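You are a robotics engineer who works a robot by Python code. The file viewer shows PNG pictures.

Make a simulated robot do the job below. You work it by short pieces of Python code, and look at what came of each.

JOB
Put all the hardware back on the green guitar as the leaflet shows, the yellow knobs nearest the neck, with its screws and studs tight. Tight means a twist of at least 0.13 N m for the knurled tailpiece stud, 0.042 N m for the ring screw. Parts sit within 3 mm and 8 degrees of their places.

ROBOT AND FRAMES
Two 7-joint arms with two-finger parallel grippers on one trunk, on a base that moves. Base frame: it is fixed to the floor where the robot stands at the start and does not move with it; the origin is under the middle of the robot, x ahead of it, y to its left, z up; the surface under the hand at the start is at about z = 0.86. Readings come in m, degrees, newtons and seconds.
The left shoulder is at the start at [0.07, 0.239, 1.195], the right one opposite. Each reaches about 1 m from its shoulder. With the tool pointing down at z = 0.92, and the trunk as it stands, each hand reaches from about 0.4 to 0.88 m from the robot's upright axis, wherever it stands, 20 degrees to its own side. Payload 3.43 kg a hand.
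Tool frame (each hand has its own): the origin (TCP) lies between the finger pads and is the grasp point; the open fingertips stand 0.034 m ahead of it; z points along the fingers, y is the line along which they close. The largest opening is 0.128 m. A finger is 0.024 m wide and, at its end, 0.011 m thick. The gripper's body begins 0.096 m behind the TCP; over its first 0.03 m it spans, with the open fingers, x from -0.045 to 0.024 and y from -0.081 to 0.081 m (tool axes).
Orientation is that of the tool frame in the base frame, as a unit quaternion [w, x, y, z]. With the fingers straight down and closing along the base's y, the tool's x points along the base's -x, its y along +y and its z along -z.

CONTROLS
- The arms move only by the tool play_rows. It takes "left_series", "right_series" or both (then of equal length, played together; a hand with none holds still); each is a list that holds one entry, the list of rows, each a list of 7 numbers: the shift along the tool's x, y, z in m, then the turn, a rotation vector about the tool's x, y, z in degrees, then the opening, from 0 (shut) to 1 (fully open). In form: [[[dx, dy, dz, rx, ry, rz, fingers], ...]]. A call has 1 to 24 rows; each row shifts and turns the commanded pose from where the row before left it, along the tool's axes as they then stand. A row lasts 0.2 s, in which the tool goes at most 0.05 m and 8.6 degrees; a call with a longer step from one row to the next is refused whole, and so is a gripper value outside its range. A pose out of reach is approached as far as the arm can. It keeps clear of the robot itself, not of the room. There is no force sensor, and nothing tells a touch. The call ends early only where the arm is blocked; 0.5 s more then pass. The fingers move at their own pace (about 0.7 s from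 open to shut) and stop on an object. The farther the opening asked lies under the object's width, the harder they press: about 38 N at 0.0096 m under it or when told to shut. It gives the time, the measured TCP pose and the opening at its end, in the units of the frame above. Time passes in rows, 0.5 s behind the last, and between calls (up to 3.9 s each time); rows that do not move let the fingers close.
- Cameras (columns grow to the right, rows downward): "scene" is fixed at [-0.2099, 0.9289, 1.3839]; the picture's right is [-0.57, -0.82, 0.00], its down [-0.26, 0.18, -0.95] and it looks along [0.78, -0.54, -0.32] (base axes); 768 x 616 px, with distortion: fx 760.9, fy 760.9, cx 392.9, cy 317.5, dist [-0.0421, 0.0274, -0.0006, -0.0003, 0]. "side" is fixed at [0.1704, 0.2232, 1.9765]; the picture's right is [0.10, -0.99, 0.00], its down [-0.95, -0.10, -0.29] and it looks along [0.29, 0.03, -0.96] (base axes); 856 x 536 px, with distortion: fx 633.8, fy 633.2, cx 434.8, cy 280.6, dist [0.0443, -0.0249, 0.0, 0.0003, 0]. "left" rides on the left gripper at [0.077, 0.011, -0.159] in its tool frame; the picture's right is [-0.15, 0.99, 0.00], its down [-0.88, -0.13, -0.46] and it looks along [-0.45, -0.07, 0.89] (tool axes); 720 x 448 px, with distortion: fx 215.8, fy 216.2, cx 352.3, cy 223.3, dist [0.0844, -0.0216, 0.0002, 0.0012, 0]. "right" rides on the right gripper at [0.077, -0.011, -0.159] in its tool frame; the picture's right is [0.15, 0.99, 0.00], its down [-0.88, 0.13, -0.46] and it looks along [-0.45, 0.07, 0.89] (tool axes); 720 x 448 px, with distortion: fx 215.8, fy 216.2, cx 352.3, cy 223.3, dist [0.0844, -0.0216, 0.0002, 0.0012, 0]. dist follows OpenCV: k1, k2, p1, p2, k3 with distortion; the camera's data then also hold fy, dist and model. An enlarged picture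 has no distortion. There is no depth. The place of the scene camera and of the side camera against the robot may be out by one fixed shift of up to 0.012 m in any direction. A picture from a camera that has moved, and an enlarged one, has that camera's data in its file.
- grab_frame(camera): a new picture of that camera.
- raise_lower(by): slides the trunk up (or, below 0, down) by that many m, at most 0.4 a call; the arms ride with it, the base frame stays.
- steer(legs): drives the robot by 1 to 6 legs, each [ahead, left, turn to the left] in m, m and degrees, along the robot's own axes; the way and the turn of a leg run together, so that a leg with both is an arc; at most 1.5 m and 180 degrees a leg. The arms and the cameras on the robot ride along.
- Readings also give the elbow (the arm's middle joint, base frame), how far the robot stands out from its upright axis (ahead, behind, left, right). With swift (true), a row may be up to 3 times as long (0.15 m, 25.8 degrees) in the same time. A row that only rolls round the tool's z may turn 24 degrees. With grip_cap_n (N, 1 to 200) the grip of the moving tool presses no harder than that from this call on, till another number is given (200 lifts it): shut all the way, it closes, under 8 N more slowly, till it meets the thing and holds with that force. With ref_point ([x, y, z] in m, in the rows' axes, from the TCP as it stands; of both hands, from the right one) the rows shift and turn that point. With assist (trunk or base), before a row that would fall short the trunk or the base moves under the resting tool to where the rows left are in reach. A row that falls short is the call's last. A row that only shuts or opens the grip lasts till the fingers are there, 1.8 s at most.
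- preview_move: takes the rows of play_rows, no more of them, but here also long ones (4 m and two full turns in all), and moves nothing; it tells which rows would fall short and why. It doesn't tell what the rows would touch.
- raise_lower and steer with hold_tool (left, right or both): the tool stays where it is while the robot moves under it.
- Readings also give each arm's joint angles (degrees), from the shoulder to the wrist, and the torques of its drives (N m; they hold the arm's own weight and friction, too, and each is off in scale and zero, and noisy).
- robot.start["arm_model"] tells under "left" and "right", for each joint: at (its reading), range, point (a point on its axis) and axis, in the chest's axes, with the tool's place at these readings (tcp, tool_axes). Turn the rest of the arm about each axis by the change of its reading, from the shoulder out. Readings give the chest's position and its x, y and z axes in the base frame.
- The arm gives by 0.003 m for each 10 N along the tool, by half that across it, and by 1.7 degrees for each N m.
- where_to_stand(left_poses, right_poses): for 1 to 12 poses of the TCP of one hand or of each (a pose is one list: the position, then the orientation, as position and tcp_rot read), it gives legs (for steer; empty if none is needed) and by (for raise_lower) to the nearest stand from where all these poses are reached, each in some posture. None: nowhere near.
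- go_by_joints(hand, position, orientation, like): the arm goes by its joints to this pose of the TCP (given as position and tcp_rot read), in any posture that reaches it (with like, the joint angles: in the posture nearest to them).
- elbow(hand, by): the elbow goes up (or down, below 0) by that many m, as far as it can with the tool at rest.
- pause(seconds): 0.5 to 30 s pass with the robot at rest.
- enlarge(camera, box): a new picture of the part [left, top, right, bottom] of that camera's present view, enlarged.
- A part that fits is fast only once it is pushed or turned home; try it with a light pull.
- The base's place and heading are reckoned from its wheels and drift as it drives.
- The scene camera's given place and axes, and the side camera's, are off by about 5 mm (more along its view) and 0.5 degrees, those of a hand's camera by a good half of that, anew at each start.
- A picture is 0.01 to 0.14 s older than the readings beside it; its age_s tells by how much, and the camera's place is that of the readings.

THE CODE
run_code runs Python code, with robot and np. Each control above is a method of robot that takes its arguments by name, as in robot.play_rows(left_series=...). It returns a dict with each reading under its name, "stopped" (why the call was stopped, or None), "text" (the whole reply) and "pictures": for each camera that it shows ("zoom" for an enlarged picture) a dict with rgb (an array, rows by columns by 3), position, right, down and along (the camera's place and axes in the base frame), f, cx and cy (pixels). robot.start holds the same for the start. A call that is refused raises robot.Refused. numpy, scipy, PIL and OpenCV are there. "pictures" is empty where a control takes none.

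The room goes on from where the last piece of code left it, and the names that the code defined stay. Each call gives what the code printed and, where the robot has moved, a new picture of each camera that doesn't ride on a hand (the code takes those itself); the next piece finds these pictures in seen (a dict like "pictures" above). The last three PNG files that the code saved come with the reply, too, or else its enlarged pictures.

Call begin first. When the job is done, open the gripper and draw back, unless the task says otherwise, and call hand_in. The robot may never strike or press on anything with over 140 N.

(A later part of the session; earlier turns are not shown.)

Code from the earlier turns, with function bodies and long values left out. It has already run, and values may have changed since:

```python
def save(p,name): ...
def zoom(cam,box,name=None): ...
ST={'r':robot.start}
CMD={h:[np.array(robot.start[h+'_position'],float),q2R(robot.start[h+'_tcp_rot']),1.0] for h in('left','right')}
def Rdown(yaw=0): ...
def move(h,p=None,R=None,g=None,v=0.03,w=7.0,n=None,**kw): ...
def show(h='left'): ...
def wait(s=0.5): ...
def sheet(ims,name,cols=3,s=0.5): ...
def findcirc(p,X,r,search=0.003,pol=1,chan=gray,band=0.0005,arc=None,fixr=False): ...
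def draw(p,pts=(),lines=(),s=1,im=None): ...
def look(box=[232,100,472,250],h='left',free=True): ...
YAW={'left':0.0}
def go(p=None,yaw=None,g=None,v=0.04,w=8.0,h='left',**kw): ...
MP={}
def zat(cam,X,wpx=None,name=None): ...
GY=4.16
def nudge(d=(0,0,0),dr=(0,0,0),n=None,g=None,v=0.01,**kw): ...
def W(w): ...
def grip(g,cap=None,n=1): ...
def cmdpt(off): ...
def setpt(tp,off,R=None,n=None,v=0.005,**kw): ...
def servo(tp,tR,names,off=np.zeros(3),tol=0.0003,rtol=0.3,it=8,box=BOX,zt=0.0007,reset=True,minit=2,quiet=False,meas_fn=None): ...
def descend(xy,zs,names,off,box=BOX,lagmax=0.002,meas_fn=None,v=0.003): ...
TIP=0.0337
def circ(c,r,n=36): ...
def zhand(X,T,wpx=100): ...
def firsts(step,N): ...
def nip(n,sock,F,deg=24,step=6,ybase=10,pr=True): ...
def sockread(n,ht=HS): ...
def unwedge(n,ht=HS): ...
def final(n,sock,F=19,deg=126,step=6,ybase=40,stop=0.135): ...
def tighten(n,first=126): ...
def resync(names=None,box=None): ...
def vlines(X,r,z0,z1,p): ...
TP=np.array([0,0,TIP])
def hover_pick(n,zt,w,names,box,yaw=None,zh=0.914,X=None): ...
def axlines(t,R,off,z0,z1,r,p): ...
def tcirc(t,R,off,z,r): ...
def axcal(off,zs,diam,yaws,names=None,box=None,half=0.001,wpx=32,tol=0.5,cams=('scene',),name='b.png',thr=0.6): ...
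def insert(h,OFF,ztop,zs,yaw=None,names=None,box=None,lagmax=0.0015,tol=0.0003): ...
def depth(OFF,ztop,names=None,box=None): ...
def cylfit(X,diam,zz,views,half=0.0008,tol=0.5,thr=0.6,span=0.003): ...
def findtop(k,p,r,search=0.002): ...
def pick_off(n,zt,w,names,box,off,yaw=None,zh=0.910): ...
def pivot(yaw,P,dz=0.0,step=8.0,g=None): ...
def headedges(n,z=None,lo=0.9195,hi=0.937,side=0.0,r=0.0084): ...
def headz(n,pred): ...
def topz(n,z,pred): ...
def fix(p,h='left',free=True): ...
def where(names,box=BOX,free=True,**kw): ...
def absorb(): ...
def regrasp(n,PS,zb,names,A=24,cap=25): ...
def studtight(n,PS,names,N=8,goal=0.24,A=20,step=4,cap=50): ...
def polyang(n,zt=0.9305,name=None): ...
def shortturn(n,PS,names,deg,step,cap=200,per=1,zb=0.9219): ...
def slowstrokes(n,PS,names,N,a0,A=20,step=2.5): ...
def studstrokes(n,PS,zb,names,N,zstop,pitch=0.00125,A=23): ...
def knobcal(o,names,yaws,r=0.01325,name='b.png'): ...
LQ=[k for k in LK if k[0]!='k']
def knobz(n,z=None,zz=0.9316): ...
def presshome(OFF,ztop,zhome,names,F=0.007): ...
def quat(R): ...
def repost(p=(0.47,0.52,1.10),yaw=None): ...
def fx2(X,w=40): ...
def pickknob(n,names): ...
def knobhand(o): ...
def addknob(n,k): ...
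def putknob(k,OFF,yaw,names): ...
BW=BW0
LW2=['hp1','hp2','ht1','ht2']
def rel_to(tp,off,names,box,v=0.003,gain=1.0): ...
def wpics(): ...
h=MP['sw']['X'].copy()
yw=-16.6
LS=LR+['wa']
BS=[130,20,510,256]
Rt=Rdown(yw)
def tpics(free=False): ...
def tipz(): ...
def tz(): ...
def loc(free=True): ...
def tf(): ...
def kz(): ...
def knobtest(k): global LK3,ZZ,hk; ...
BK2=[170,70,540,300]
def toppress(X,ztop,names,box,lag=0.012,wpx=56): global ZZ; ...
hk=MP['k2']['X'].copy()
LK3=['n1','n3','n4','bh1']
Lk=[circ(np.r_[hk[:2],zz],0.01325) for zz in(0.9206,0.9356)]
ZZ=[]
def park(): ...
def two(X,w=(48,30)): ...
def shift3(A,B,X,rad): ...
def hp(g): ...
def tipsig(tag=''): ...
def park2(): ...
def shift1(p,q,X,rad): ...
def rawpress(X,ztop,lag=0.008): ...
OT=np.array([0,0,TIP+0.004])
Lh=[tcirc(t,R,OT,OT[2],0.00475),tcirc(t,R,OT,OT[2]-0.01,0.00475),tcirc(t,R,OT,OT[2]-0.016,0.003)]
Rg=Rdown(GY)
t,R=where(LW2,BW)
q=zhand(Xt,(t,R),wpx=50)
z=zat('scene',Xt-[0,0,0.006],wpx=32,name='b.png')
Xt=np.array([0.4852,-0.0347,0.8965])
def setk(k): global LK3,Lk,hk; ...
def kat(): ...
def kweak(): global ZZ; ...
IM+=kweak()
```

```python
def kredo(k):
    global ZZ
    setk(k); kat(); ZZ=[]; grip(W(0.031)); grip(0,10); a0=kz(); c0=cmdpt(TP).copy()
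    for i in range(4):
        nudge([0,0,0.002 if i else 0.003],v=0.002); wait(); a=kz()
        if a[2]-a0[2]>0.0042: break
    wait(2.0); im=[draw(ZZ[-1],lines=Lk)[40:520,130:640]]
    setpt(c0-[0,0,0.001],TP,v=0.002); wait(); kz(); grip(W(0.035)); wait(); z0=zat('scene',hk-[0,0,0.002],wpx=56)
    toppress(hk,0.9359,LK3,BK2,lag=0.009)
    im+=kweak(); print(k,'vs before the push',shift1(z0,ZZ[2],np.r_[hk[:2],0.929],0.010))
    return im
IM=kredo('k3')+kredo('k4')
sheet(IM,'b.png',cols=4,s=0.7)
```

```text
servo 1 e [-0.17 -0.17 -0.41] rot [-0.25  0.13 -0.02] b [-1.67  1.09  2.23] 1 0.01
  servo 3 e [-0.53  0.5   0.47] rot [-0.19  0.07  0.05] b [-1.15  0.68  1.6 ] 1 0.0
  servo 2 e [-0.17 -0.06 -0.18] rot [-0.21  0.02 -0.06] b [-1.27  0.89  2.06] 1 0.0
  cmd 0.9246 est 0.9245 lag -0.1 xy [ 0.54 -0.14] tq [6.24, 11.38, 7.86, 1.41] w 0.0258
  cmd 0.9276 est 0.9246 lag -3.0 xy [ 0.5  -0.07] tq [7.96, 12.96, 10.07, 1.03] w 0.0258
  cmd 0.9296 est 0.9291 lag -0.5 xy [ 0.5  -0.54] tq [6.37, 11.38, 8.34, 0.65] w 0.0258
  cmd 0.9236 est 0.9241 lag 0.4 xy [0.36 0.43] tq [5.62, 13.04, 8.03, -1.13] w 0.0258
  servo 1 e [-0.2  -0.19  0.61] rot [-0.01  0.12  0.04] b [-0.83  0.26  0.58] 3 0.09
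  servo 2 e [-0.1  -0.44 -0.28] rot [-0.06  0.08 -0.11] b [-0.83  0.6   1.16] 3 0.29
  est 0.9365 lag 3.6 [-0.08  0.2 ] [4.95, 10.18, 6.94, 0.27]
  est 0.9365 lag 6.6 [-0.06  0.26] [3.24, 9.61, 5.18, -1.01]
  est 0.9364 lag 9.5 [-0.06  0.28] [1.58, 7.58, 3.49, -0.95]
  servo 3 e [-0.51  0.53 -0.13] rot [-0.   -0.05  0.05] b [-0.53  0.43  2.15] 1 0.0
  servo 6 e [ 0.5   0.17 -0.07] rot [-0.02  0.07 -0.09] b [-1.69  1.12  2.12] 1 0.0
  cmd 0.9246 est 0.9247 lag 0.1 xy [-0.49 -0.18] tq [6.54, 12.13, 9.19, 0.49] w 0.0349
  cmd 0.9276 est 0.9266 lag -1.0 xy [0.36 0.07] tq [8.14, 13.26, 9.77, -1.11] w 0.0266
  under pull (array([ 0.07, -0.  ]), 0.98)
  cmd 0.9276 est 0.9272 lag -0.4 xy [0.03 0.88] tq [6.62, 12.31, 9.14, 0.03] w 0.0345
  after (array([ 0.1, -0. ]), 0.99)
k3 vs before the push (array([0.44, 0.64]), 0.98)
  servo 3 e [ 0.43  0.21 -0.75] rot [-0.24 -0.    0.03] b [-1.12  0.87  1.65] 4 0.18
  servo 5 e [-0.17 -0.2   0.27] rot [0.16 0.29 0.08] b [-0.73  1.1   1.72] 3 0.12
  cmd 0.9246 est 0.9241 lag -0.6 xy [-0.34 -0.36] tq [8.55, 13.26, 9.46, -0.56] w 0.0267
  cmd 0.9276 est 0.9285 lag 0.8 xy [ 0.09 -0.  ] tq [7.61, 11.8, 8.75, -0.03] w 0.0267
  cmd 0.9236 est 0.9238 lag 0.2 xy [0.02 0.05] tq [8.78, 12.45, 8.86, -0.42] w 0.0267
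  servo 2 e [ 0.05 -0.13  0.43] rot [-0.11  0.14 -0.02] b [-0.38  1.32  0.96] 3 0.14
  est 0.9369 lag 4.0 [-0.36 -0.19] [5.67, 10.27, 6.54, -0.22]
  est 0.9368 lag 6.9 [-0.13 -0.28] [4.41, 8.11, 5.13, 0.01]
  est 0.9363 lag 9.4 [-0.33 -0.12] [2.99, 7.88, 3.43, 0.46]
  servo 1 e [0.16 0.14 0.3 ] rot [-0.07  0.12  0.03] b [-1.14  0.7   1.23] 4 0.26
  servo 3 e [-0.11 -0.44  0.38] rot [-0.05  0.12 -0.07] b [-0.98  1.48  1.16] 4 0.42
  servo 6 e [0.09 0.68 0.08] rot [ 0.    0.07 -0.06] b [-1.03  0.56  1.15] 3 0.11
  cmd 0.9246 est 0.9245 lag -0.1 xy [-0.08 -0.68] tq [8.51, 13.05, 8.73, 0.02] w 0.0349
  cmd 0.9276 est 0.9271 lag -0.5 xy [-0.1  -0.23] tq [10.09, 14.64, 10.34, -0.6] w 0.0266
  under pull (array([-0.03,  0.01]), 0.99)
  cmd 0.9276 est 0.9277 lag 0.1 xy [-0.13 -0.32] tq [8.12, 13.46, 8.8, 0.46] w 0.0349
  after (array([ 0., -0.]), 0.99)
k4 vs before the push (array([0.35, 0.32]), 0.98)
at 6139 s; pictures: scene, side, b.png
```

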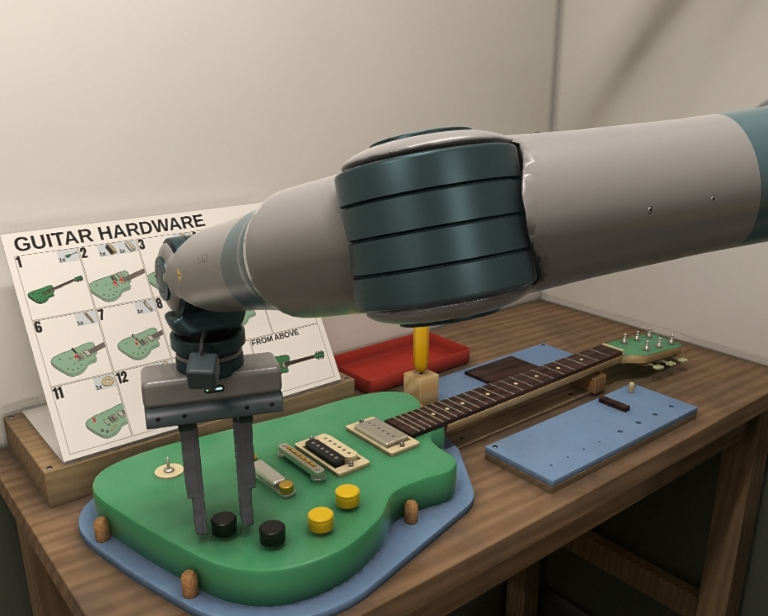

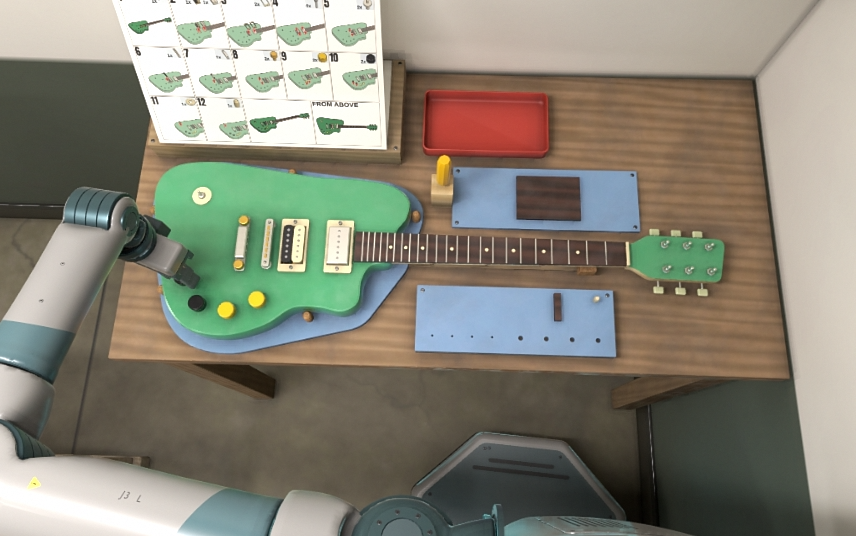

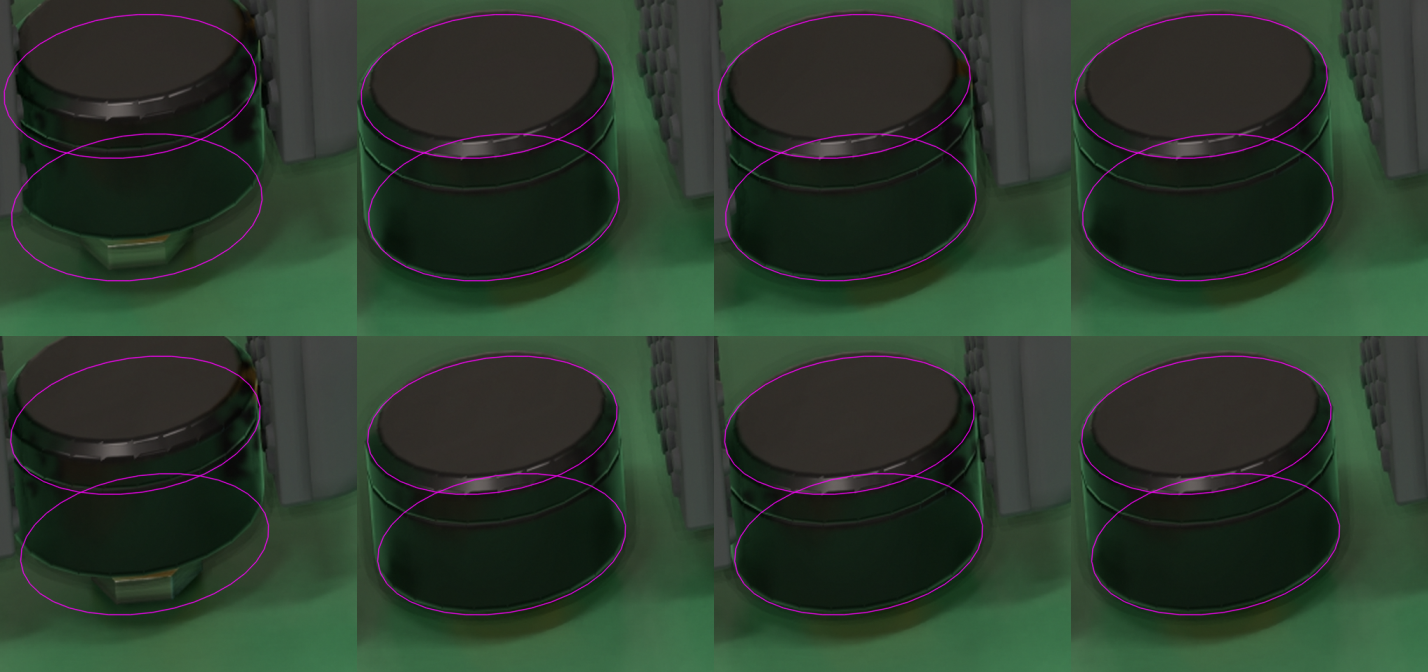

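```python
nudge([0,0,0.025],v=0.01); go(np.r_[CMD['left'][0][:2],1.01]); go([h[0],h[1],1.0],g=W(0.042)); go([h[0],h[1],0.985]); wait(); resync(); move('left',R=Rdown(YAW['left'])); wait()
t,R=where(LS,BS,verbose=True); print(ST['p']['resid'])
Xw=MP['wa']['X'].copy()
servo([Xw[0],Xw[1],0.925],Rt,LS,TP,box=BS,minit=3,it=4,tol=0.0004,quiet=True)
t,R=servo([Xw[0],Xw[1],0.9185],Rt,LS,TP,box=BS,minit=2,it=6,tol=0.0004,quiet=True,reset=False)
t,R,ok=descend(Xw,[0.917,0.916,0.915],LS,TP,BS,lagmax=0.0008,v=0.002)
Lw=[circ(Xw,0.017)]
ZZ=[zat('scene',h-[0,0,0.012],wpx=64)]
print(grip(0,7)); print(grip(0,14)); ZZ.append(zat('scene',h-[0,0,0.012],wpx=64))
t,R=where(LS,BS,free=False); print(t+R@TP)
sheet([draw(z,lines=Lw) for z in ZZ],'b.png',cols=2,s=0.9)
```

```text
resync [-0.7  1.5  1.8] [ 0.23 -0.07  0.08]
0  Zc0:[0.4 0.4]q0.82 Zc3:[0.4 0.5]q0.81 Zb0:[0.4 0.3]q0.93 Zb3:[0.4 0.3]q0.93 Zb5:[0.4 0.3]q0.97 Zc2:[0.5 0.2]q0.81 Zb2:[0.4 0.3]q0.93 bh1:[0.6 0.8]q0.86 bh2:[0.6 0.8]q0.83 wa:[0.1 0.4]q1.00
1.0276473905889247
  servo 1 e [-0.09 -0.29  0.34] rot [-0.04 -0.17  0.03] b [ 0.09  0.66 -0.37] 6 1.12
  servo 2 e [-0.01 -0.19  0.3 ] rot [-0.04 -0.17  0.03] b [ 0.05  0.7  -0.5 ] 6 1.1
  servo 4 e [ 0.01  0.16 -0.27] rot [-0.07 -0.11 -0.03] b [ 0.11  0.34 -0.27] 5 1.06
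  z cmd 0.9170 act 0.9169 dev [ 0.29 -0.8  -0.05] tilt [ 0.07  0.27 -0.18] w 0.042 5
  z cmd 0.9160 act 0.9167 dev [0.72 0.1  0.67] tilt [ 0.07  0.22 -0.23] w 0.042 5
  z cmd 0.9150 act 0.9166 dev [0.66 0.1  1.65] tilt [ 0.06  0.16 -0.16] w 0.0421 5
  contact
0.0313
0.0308
[0.5981 0.6868 0.9162]
at 6166 s; pictures: scene, side, b.png
```

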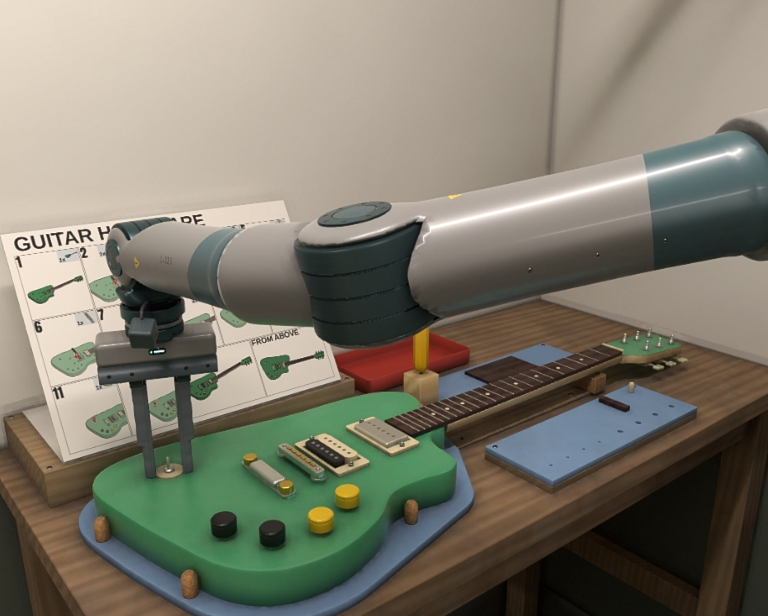

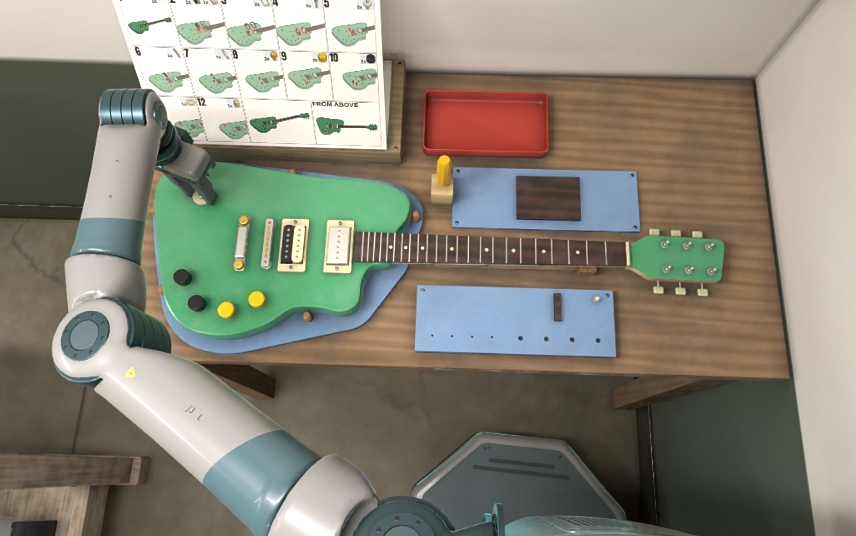

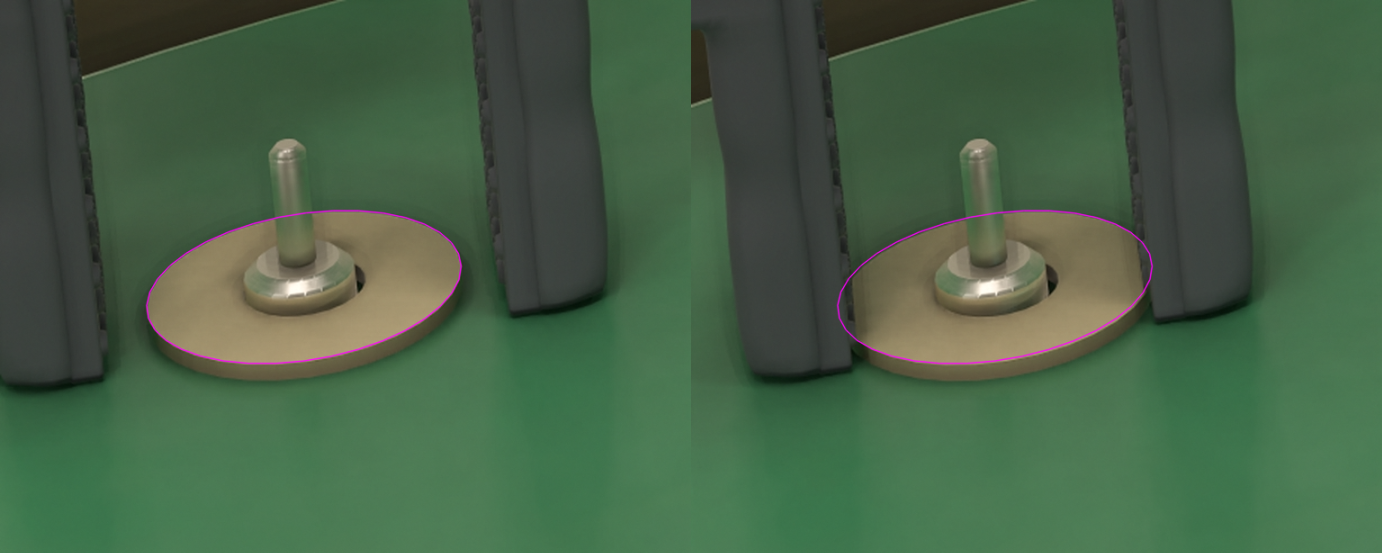

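```python
ZZ=[]
for d in (0.003,0.0028):
    nudge([0,0,d],v=0.0015); wait(); t,R=where(LS,BS,free=False); print(t+R@TP,ST['r']['left_gripper_width']); ZZ.append(zat('scene',h-[0,0,0.012],wpx=64))
sheet([draw(z,lines=Lw) for z in ZZ],'b.png',cols=2,s=0.9)
```

```text
[0.5981 0.687  0.9175] 0.0308
[0.5976 0.6867 0.9214] 0.0308
at 6169 s; pictures: scene, side, b.png
```

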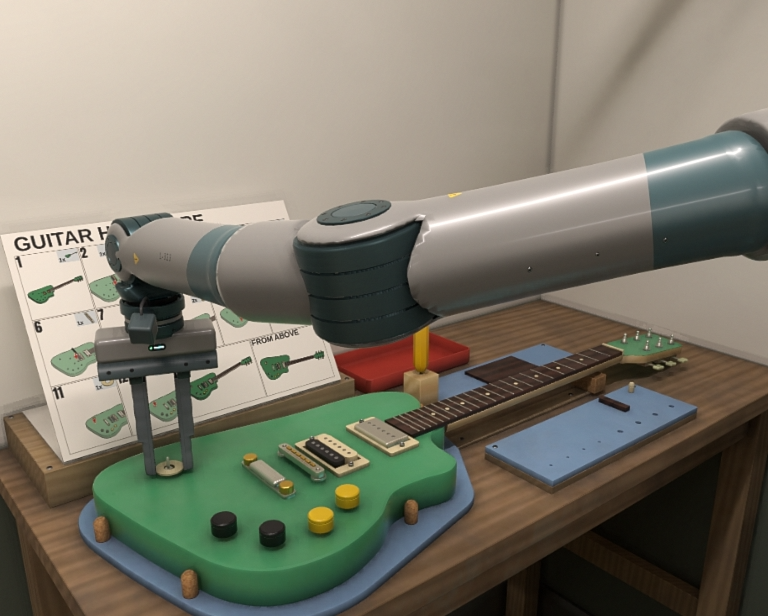

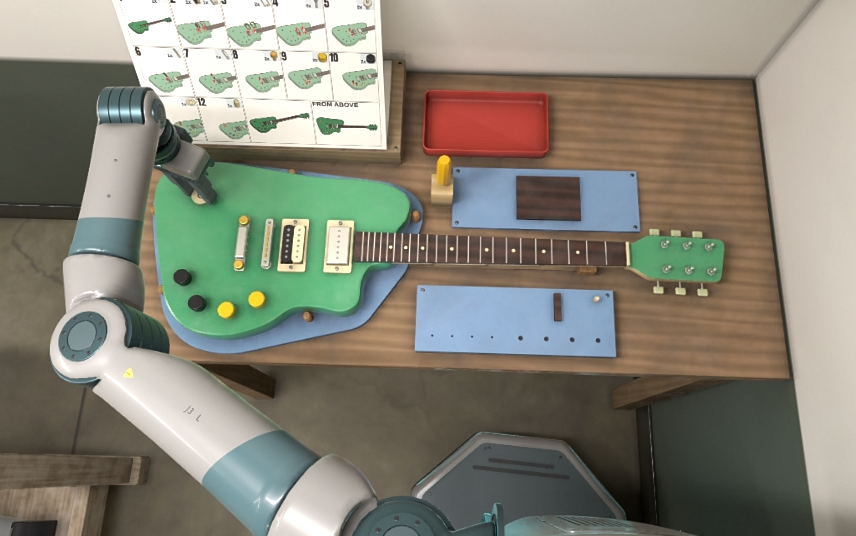

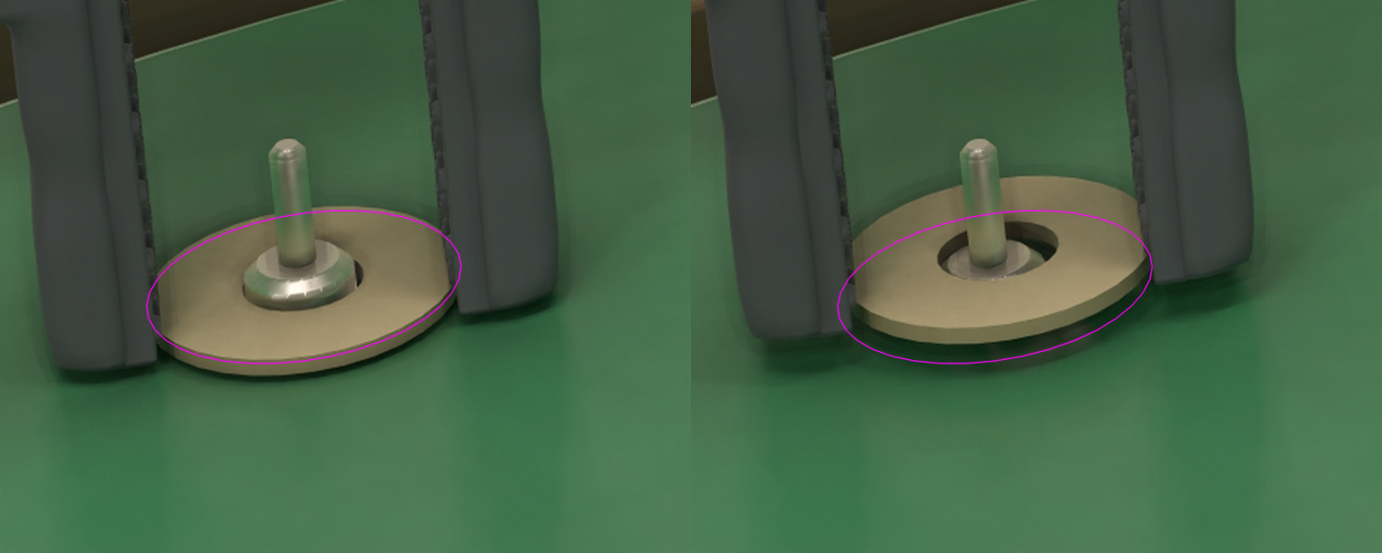

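```python
wait(2.0); ZZ=[]
nudge([0.0002,0.0004,0],v=0.002); wait()
for d in (0.002,0.002,0.0013):
    nudge([0,0,-d],v=0.0015); wait(); t,R=where(LS,BS,free=False); print(t+R@TP,ST['r']['left_gripper_width'])
ZZ.append(zat('scene',h-[0,0,0.012],wpx=64))
grip(W(0.042)); wait(); nudge([0,0,0.008],v=0.004); wait(); ZZ.append(zat('scene',h-[0,0,0.012],wpx=64))
grip(W(0.020)); t,R=where(LS,BS); a=t+R@TP; print(a)
nudge([h[0]-a[0],h[1]-a[1],0.9205-a[2]],v=0.003); wait(); nudge([0,0,-0.008],v=0.002); wait(); t,R=where(LS,BS,free=False); print(t+R@TP,ST['r']['left_joint torques'][:3]); ZZ.append(zat('scene',h-[0,0,0.012],wpx=64))
nudge([0,0,0.009],v=0.003); grip(W(0.03)); nudge([0,0,0.025],v=0.01); grip(W(0.05)); wait(); ZZ.append(zat('scene',h-[0,0,0.012],wpx=64))
print(shift1(ZZ[1],ZZ[3],Xw+[-0.011,0.003,0],0.007))
t,R=where(LQ+['bh1','bh2'],BS); q=zhand(np.r_[h[:2],0.925],(t,R),wpx=70); d=findcirc(q,Xw,0.017,0.002,pol=0); d2=findcirc(q,h,0.0012,0.001,pol=0,band=0.0003); print(d['X'],d2 and d2['X'],d2 and d2['q'])
sheet([draw(z,lines=Lw) for z in ZZ],'b.png',cols=2,s=0.8)
```

```text
[0.5979 0.6871 0.9194] 0.0308
[0.5981 0.687  0.9173] 0.0308
[0.5985 0.6868 0.9166] 0.0308
[0.5977 0.6849 0.9225]
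[0.5979 0.6881 0.9172] [11.39, 6.13, 5.75]
(array([-0.  ,  0.07]), 0.98)
[0.5978 0.6866 0.9186] [0.598  0.6872 0.9366] 0.9166666666666666
at 6188 s; pictures: scene, side, b.png
```

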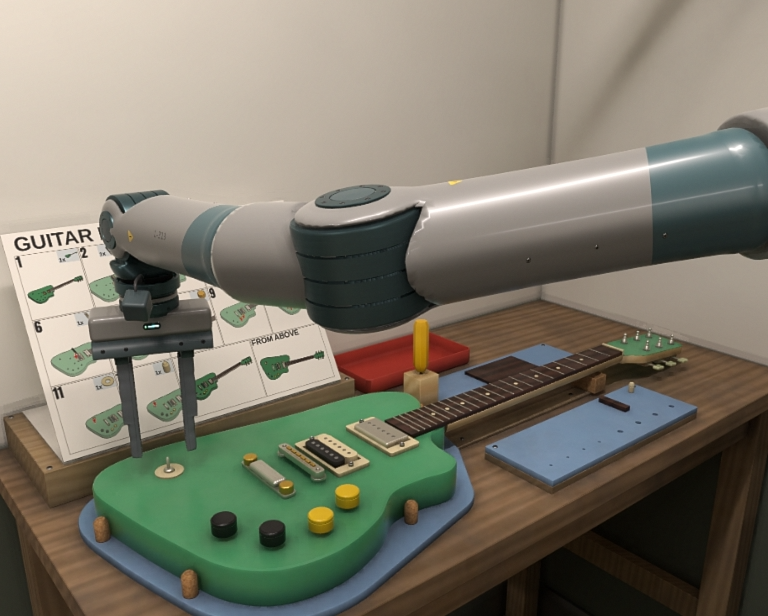

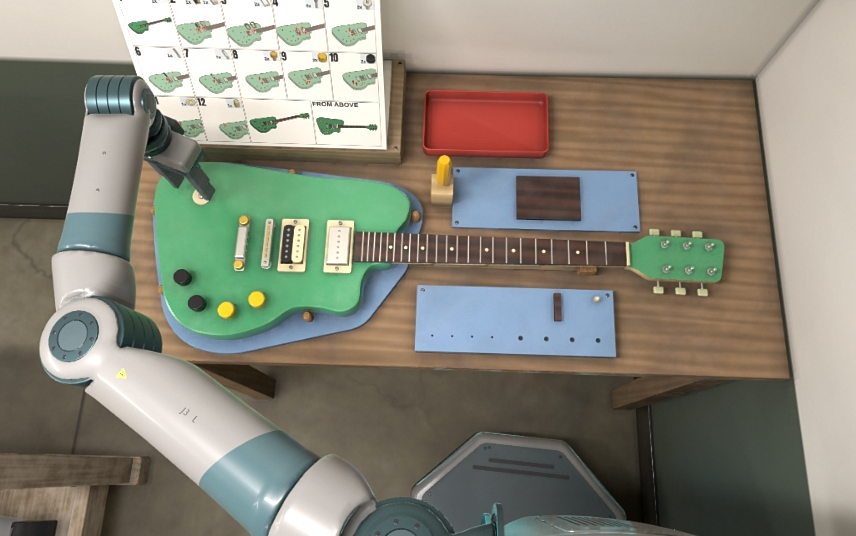

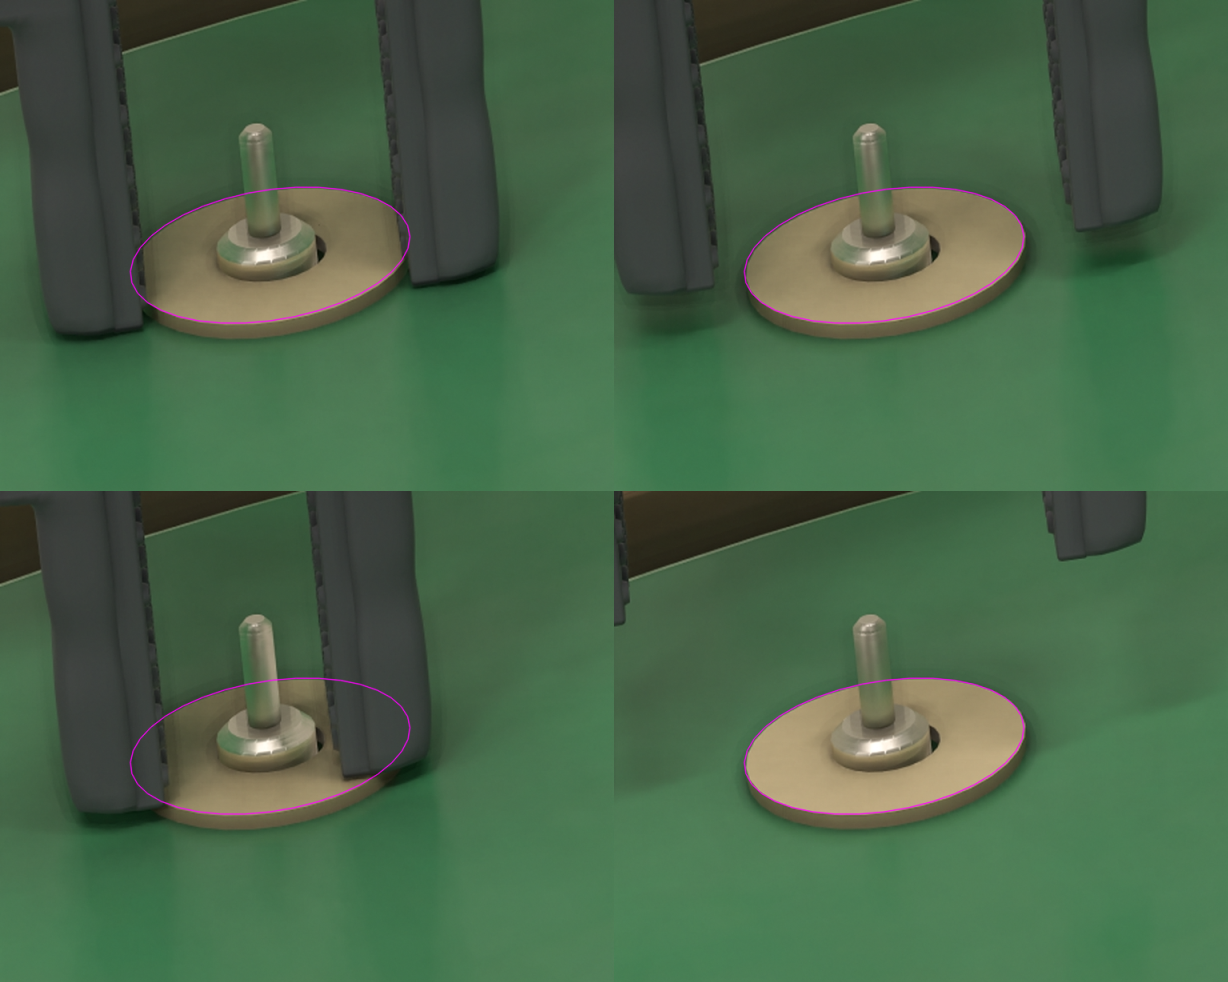

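```python
go(np.r_[CMD['left'][0][:2],1.06]); go([0.50,0.40,1.08],GY); go([0.47,0.0,1.06]); go([Xt[0],Xt[1],0.96],g=W(0.024)); wait(); resync(); move('left',R=Rdown(YAW['left'])); print(ST['r']['left_elbow'])
t,R=pick_off('tip',0.8845,0.024,LW2,BW,np.zeros(2),yaw=GY,zh=0.905); print(t+R@TP)
grip(W(0.015)); print(grip(0,7)); print(grip(0,25))
t,R=where(LW2,BW,free=False); OT=R.T@(np.r_[Xt[:2],0.8804]-t); OT[1]=0; print(OT)
nudge([0,0,0.012],v=0.004); wait(); t,R=where(LW2,BW)
q=zhand(t+R@[0,0,0.03],(t,R),wpx=44)
Lh=[tcirc(t,R,OT,OT[2],0.00475),tcirc(t,R,OT,OT[2]-0.01,0.00475),tcirc(t,R,OT,OT[2]-0.016,0.003)]
sheet([q,draw(q,lines=Lh)],'c.png',cols=2,s=1)
```

```text
resync [-0.3 -1.2 -2.8] [0.   0.25 0.06]
[0.4787, 0.3028, 1.1933]
  servo 3 e [-0.37  0.21 -0.27] rot [ 0.05 -0.11  0.25] b [0.12 0.93 1.3 ] 4 0.06
  servo 6 e [ 0.26 -0.49 -0.44] rot [-0.03 -0.11 -0.28] b [0.05 0.8  1.74] 3 0.16
[ 0.4849 -0.0342  0.8849]
0.0084
0.0084
[-0.0008  0.      0.0379]
at 6225 s; pictures: scene, side, c.png
```

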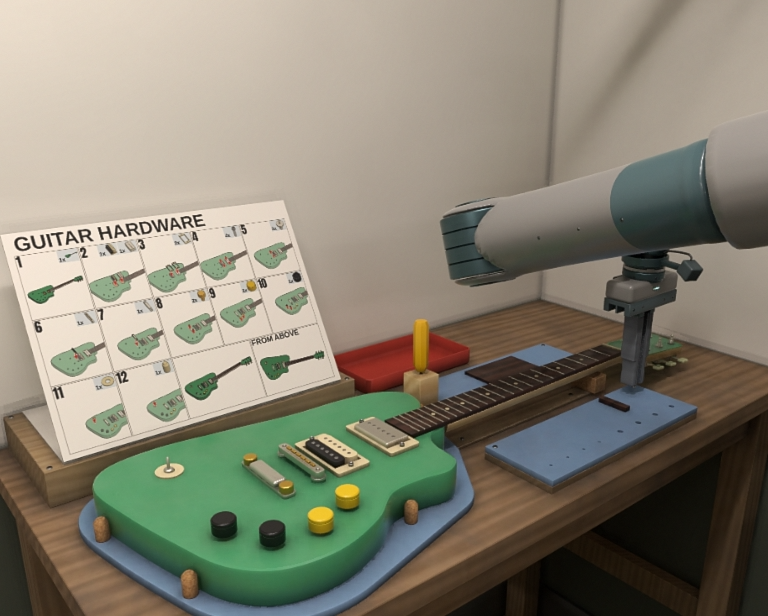

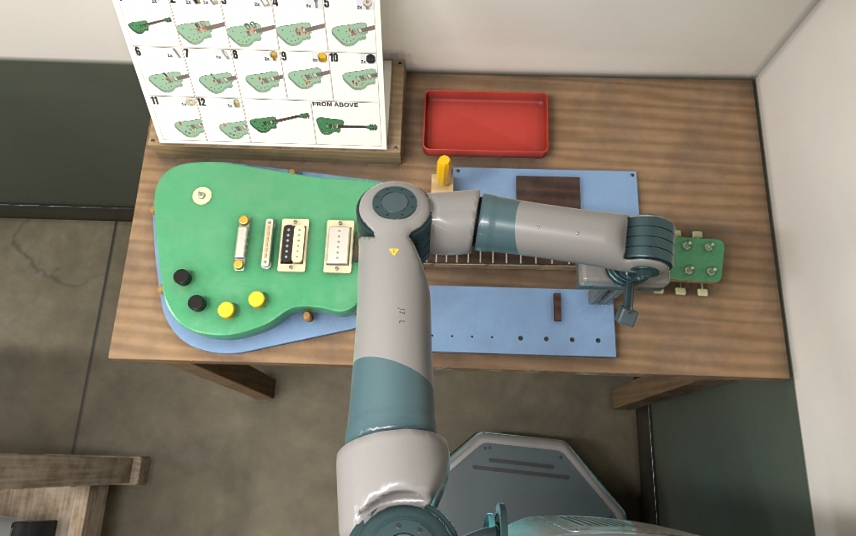

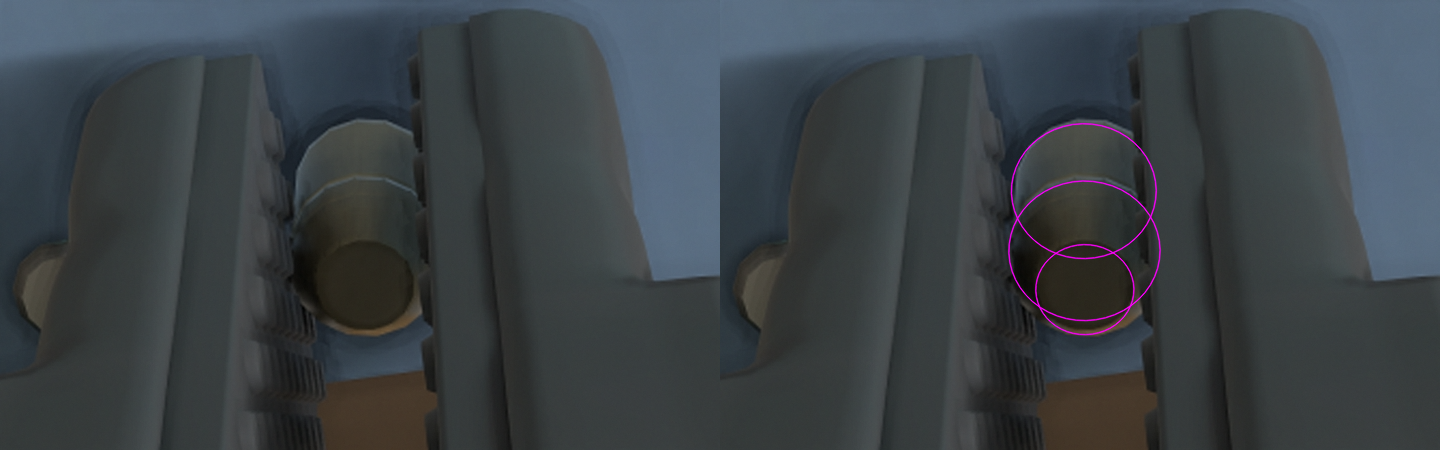

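```python
OT=np.array([-0.0005,0,0.0379])
go(np.r_[CMD['left'][0][:2],1.06]); go([0.50,0.40,1.08]); go([0.575,0.66,1.04]); h=np.array([0.5980,0.6873,0.9366])
go([h[0],h[1],0.992],yw); wait(); resync(); move('left',R=Rdown(YAW['left'])); wait(); print(ST['r']['left_elbow'])
LS=LQ+['bh1','bh2']
servo([h[0],h[1],h[2]+0.005],Rt,LS,OT,box=BS,minit=3,it=4,tol=0.0004,quiet=True)
t,R=servo([h[0],h[1],h[2]+0.0018],Rt,LS,OT,box=BS,minit=3,it=8,tol=0.0003,reset=False,quiet=True)
q=zhand(t+R@[0,0,0.04],(t,R),wpx=70)
Lh=[tcirc(t,R,OT,OT[2],0.00475),tcirc(t,R,OT,OT[2]-0.01,0.00475),tcirc(t,R,OT,OT[2]-0.016,0.003)]
z=zat('scene',h-[0,0,0.002],wpx=48)
sheet([draw(q,lines=Lh+[circ(np.r_[h[:2],0.9216],0.002)]),draw(z,lines=Lh+[circ(h-[0,0,0.001],0.002)])],'c.png',cols=2,s=1)
```

```text
resync [1.8 0.1 3. ] [ 0.13 -0.25 -0.09]
[0.2658, 0.6216, 1.2649]
  servo 3 e [ 0.05 -0.68  0.56] rot [ 0.1  -0.03  0.43] b [-1.42  0.45 -1.26] 9 0.96
  servo 5 e [ 0.19 -0.01 -0.64] rot [ 0.03 -0.11 -0.08] b [-1.87 -0.14 -0.24] 9 0.83
at 6252 s; pictures: scene, side, c.png
```

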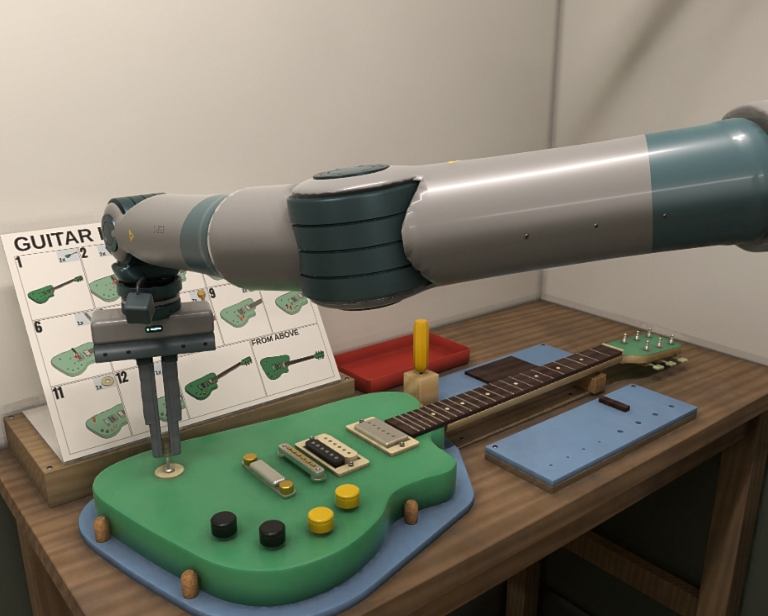

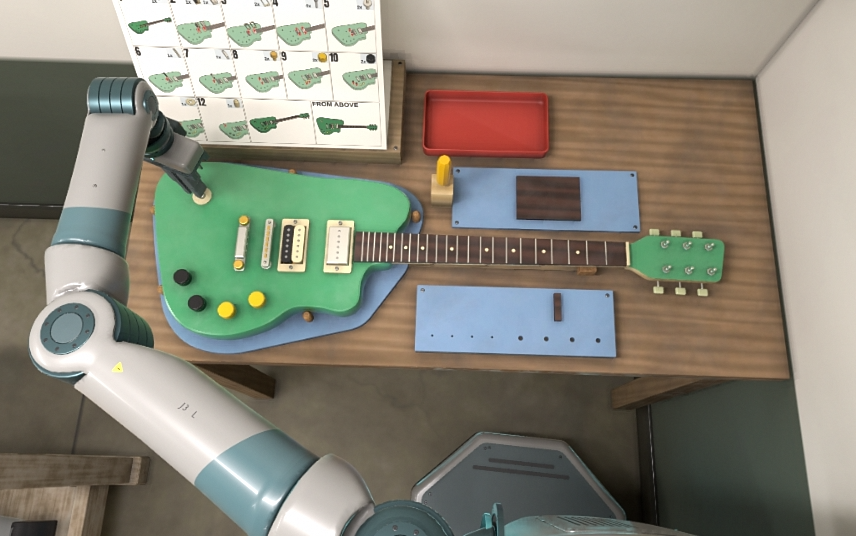

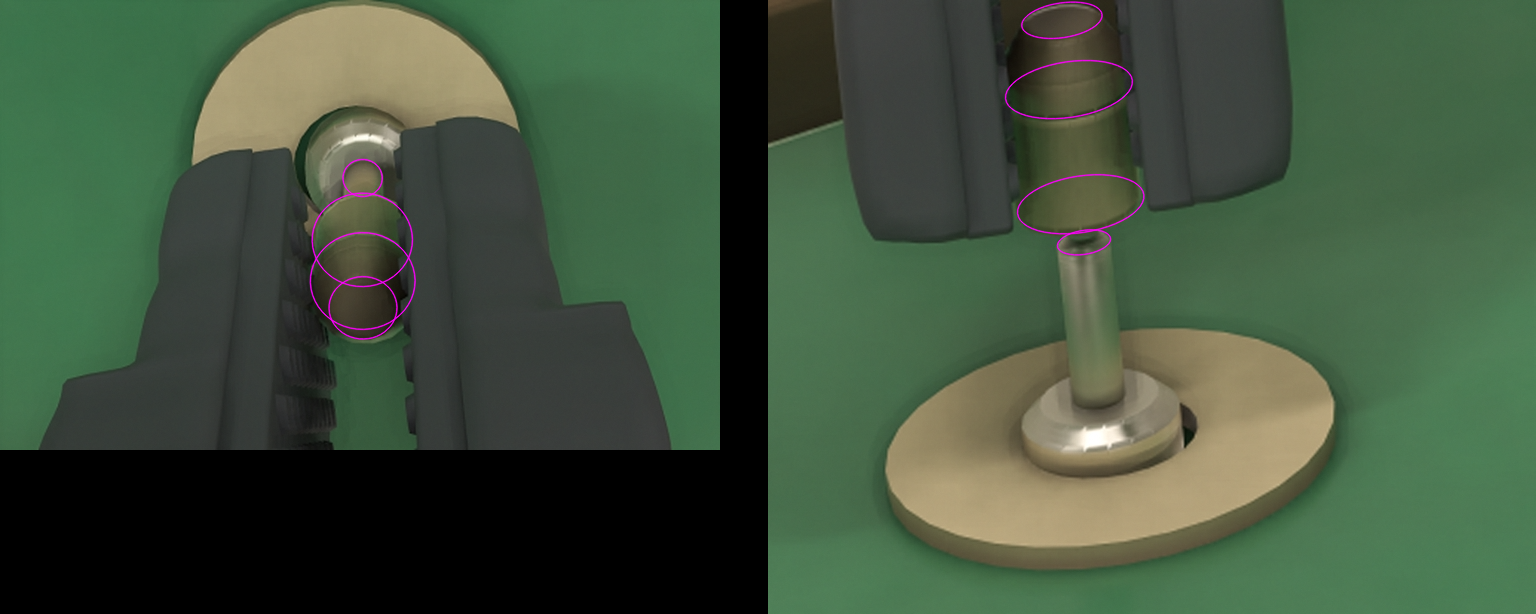

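```python
CR=[]
t,R,ok=descend(h,[h[2]-z for z in (0.001,0.003,0.005,0.007,0.009,0.011,0.0125)],LS,OT,BS,lagmax=0.002)
a=t+R@OT
assert a[2]<0.9275, 'not on'
tipsig('on'); grip(W(0.022)); wait(); tipsig('open')
toppress(h,0.9426,LS,BS,lag=0.010,wpx=48); tipsig('pushed')
grip(W(0.022)); OT=np.array([0,0,TIP+0.003])
servo([h[0],h[1],0.943],Rt,LS,OT,box=BS,minit=3,it=4,tol=0.0004,quiet=True)
t,R=servo([h[0],h[1],0.9266],Rt,LS,OT,box=BS,minit=2,it=7,tol=0.0003,quiet=True,reset=False)
grip(W(0.014)); grip(0,1); wait(1.5); tipsig('grip1N'); a0=tz()
for k in range(3):
    nudge([0,0,0.001],v=0.001); wait(); u=tipsig('pull%d'%k); tz()
    if u>0.9: break
if u<0.9: grip(W(0.022))
tipsig('end')
sheet(CR,'b.png',cols=10,s=0.85)
```

```text
z cmd 0.9356 act 0.9351 dev [-0.28  0.53 -0.52] tilt [-0.36  0.21  0.08] w 0.0084 8
  z cmd 0.9336 act 0.9330 dev [-0.48 -0.03 -0.64] tilt [-0.36  0.15  0.13] w 0.0084 8
  z cmd 0.9316 act 0.9315 dev [-0.82  0.1  -0.07] tilt [-0.35  0.15  0.08] w 0.0084 8
  z cmd 0.9296 act 0.9281 dev [-0.09 -0.37 -1.52] tilt [-0.36  0.09  0.04] w 0.0084 6
  z cmd 0.9276 act 0.9273 dev [-0.23 -0.19 -0.3 ] tilt [-0.21  0.18  0.1 ] w 0.0084 7
  z cmd 0.9256 act 0.9253 dev [ 0.46 -0.65 -0.25] tilt [-0.31  0.19  0.05] w 0.0084 6
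  z cmd 0.9241 act 0.9253 dev [ 0.4  -0.33  1.15] tilt [-0.36  0.15  0.02] w 0.0084 6
  sig on q 0.97 up -0.66 right -0.42 w 0.0084 tq1 14.38
  sig open q 0.99 up -0.19 right -0.18 w 0.0225 tq1 15.82
  servo 4 e [-0.4   0.9   0.06] rot [-0.19  0.1  -0.06] b [-1.88 -0.58 -1.06] 9 0.91
  est 0.9423 lag 2.7 [ 0.74 -1.45] [13.37, 3.88, 6.89, 0.77]
  est 0.9422 lag 6.1 [ 0.65 -1.33] [11.18, 3.27, 5.0, -0.15]
  est 0.9419 lag 9.3 [ 0.28 -1.07] [8.24, 2.11, 3.61, -0.03]
  sig pushed q 0.99 up -0.16 right -0.09 w 0.0 tq1 15.33
  servo 3 e [-0.02 -0.15  0.26] rot [-0.14 -0.02 -0.07] b [-2.05  0.12 -1.78] 9 0.93
  servo 6 e [ 0.32  0.37 -0.33] rot [ 0.21  0.4  -0.08] b [-1.99 -0.98 -1.76] 6 0.61
  sig grip1N q 0.96 up -0.07 right -0.11 w 0.0089 tq1 15.94
  cmd 0.9266 est 0.9274 meas 0.9260 lag 0.8 xy [-0.24  0.12] tq [15.94, 5.03, 8.28, 1.55]
  sig pull0 q 0.97 up -0.14 right -0.24 w 0.0089 tq1 17.01
  cmd 0.9276 est 0.9275 meas 0.9261 lag -0.1 xy [-0.1  0.2] tq [17.01, 7.7, 8.59, 0.19]
  sig pull1 q 0.98 up -0.21 right -0.35 w 0.009 tq1 16.84
  cmd 0.9286 est 0.9285 meas 0.9269 lag -0.1 xy [-0.5   0.45] tq [16.84, 8.05, 8.29, -0.78]
  sig pull2 q 0.98 up -0.14 right -0.17 w 0.0091 tq1 17.32
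  cmd 0.9296 est 0.9298 meas 0.9290 lag 0.2 xy [-0.45  0.21] tq [17.32, 6.29, 8.85, 0.68]
  sig end q 0.99 up -0.16 right -0.11 w 0.0223 tq1 15.44
at 6302 s; pictures: scene, side, b.png
```

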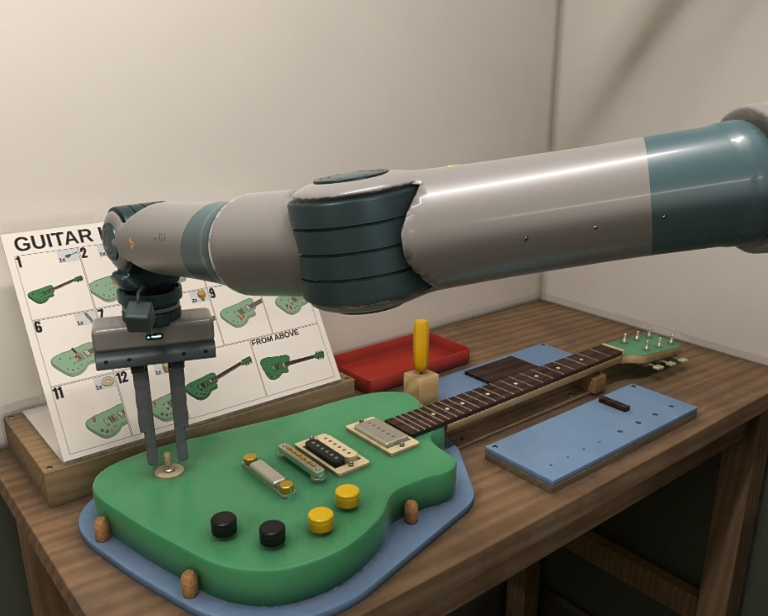

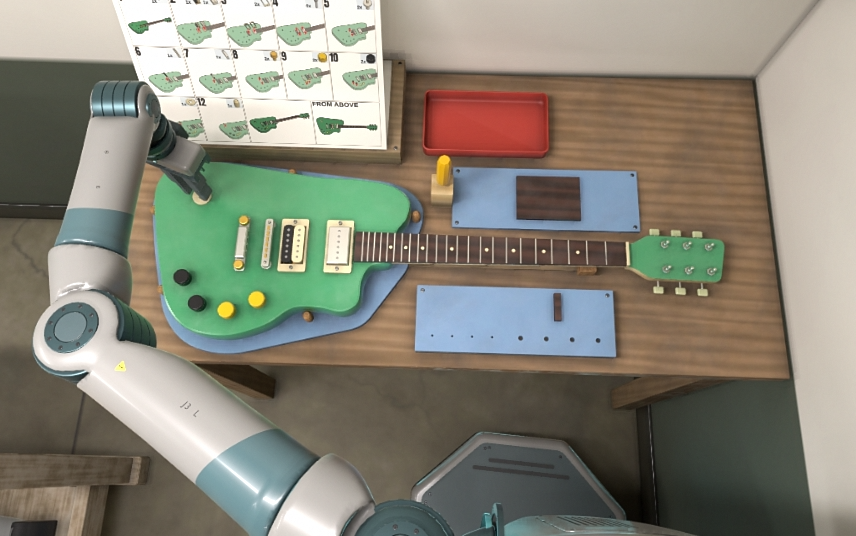

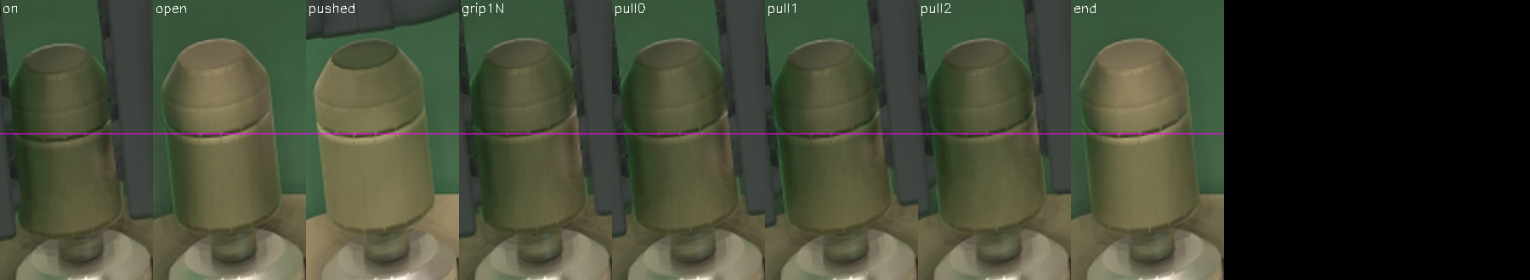

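```python
nudge([0,0,0.03],v=0.01); go(np.r_[CMD['left'][0][:2],1.08]); grip(1.0,200)
go([0.55,0.58,1.10],GY); wait(); p=look([0,0,720,448]); save(p,'a.png')
go([0.42,0.70,1.14]); go([0.33,0.80,1.20]); wait(1.0); show(); print(ST['r']['left_elbow'],ST['r']['right_position'],ST['r']['right_gripper_width'])
z1=zoom('side',[140,150,440,338]); z2=zoom('side',[305,98,390,151])
sheet([z1,z2],'b.png',cols=1,s=1.1)
save(zoom('scene',[120,370,440,626-10]),'c.png')
```

```text
left t 6311.6 pos [0.3289 0.7989 1.1999] err mm [-1.1 -1.1 -0.1] rot err [-0.21 -0.05  0.05] w 0.1279 J [83.8, 99.1, -64.5, 81.1, 88.1, -109.2, -13.8]
[0.0323, 0.6664, 1.3276] [0.5907, -0.0241, 1.6536] 0.1278
at 6312 s; pictures: scene, side, a.png, b.png, c.png
```

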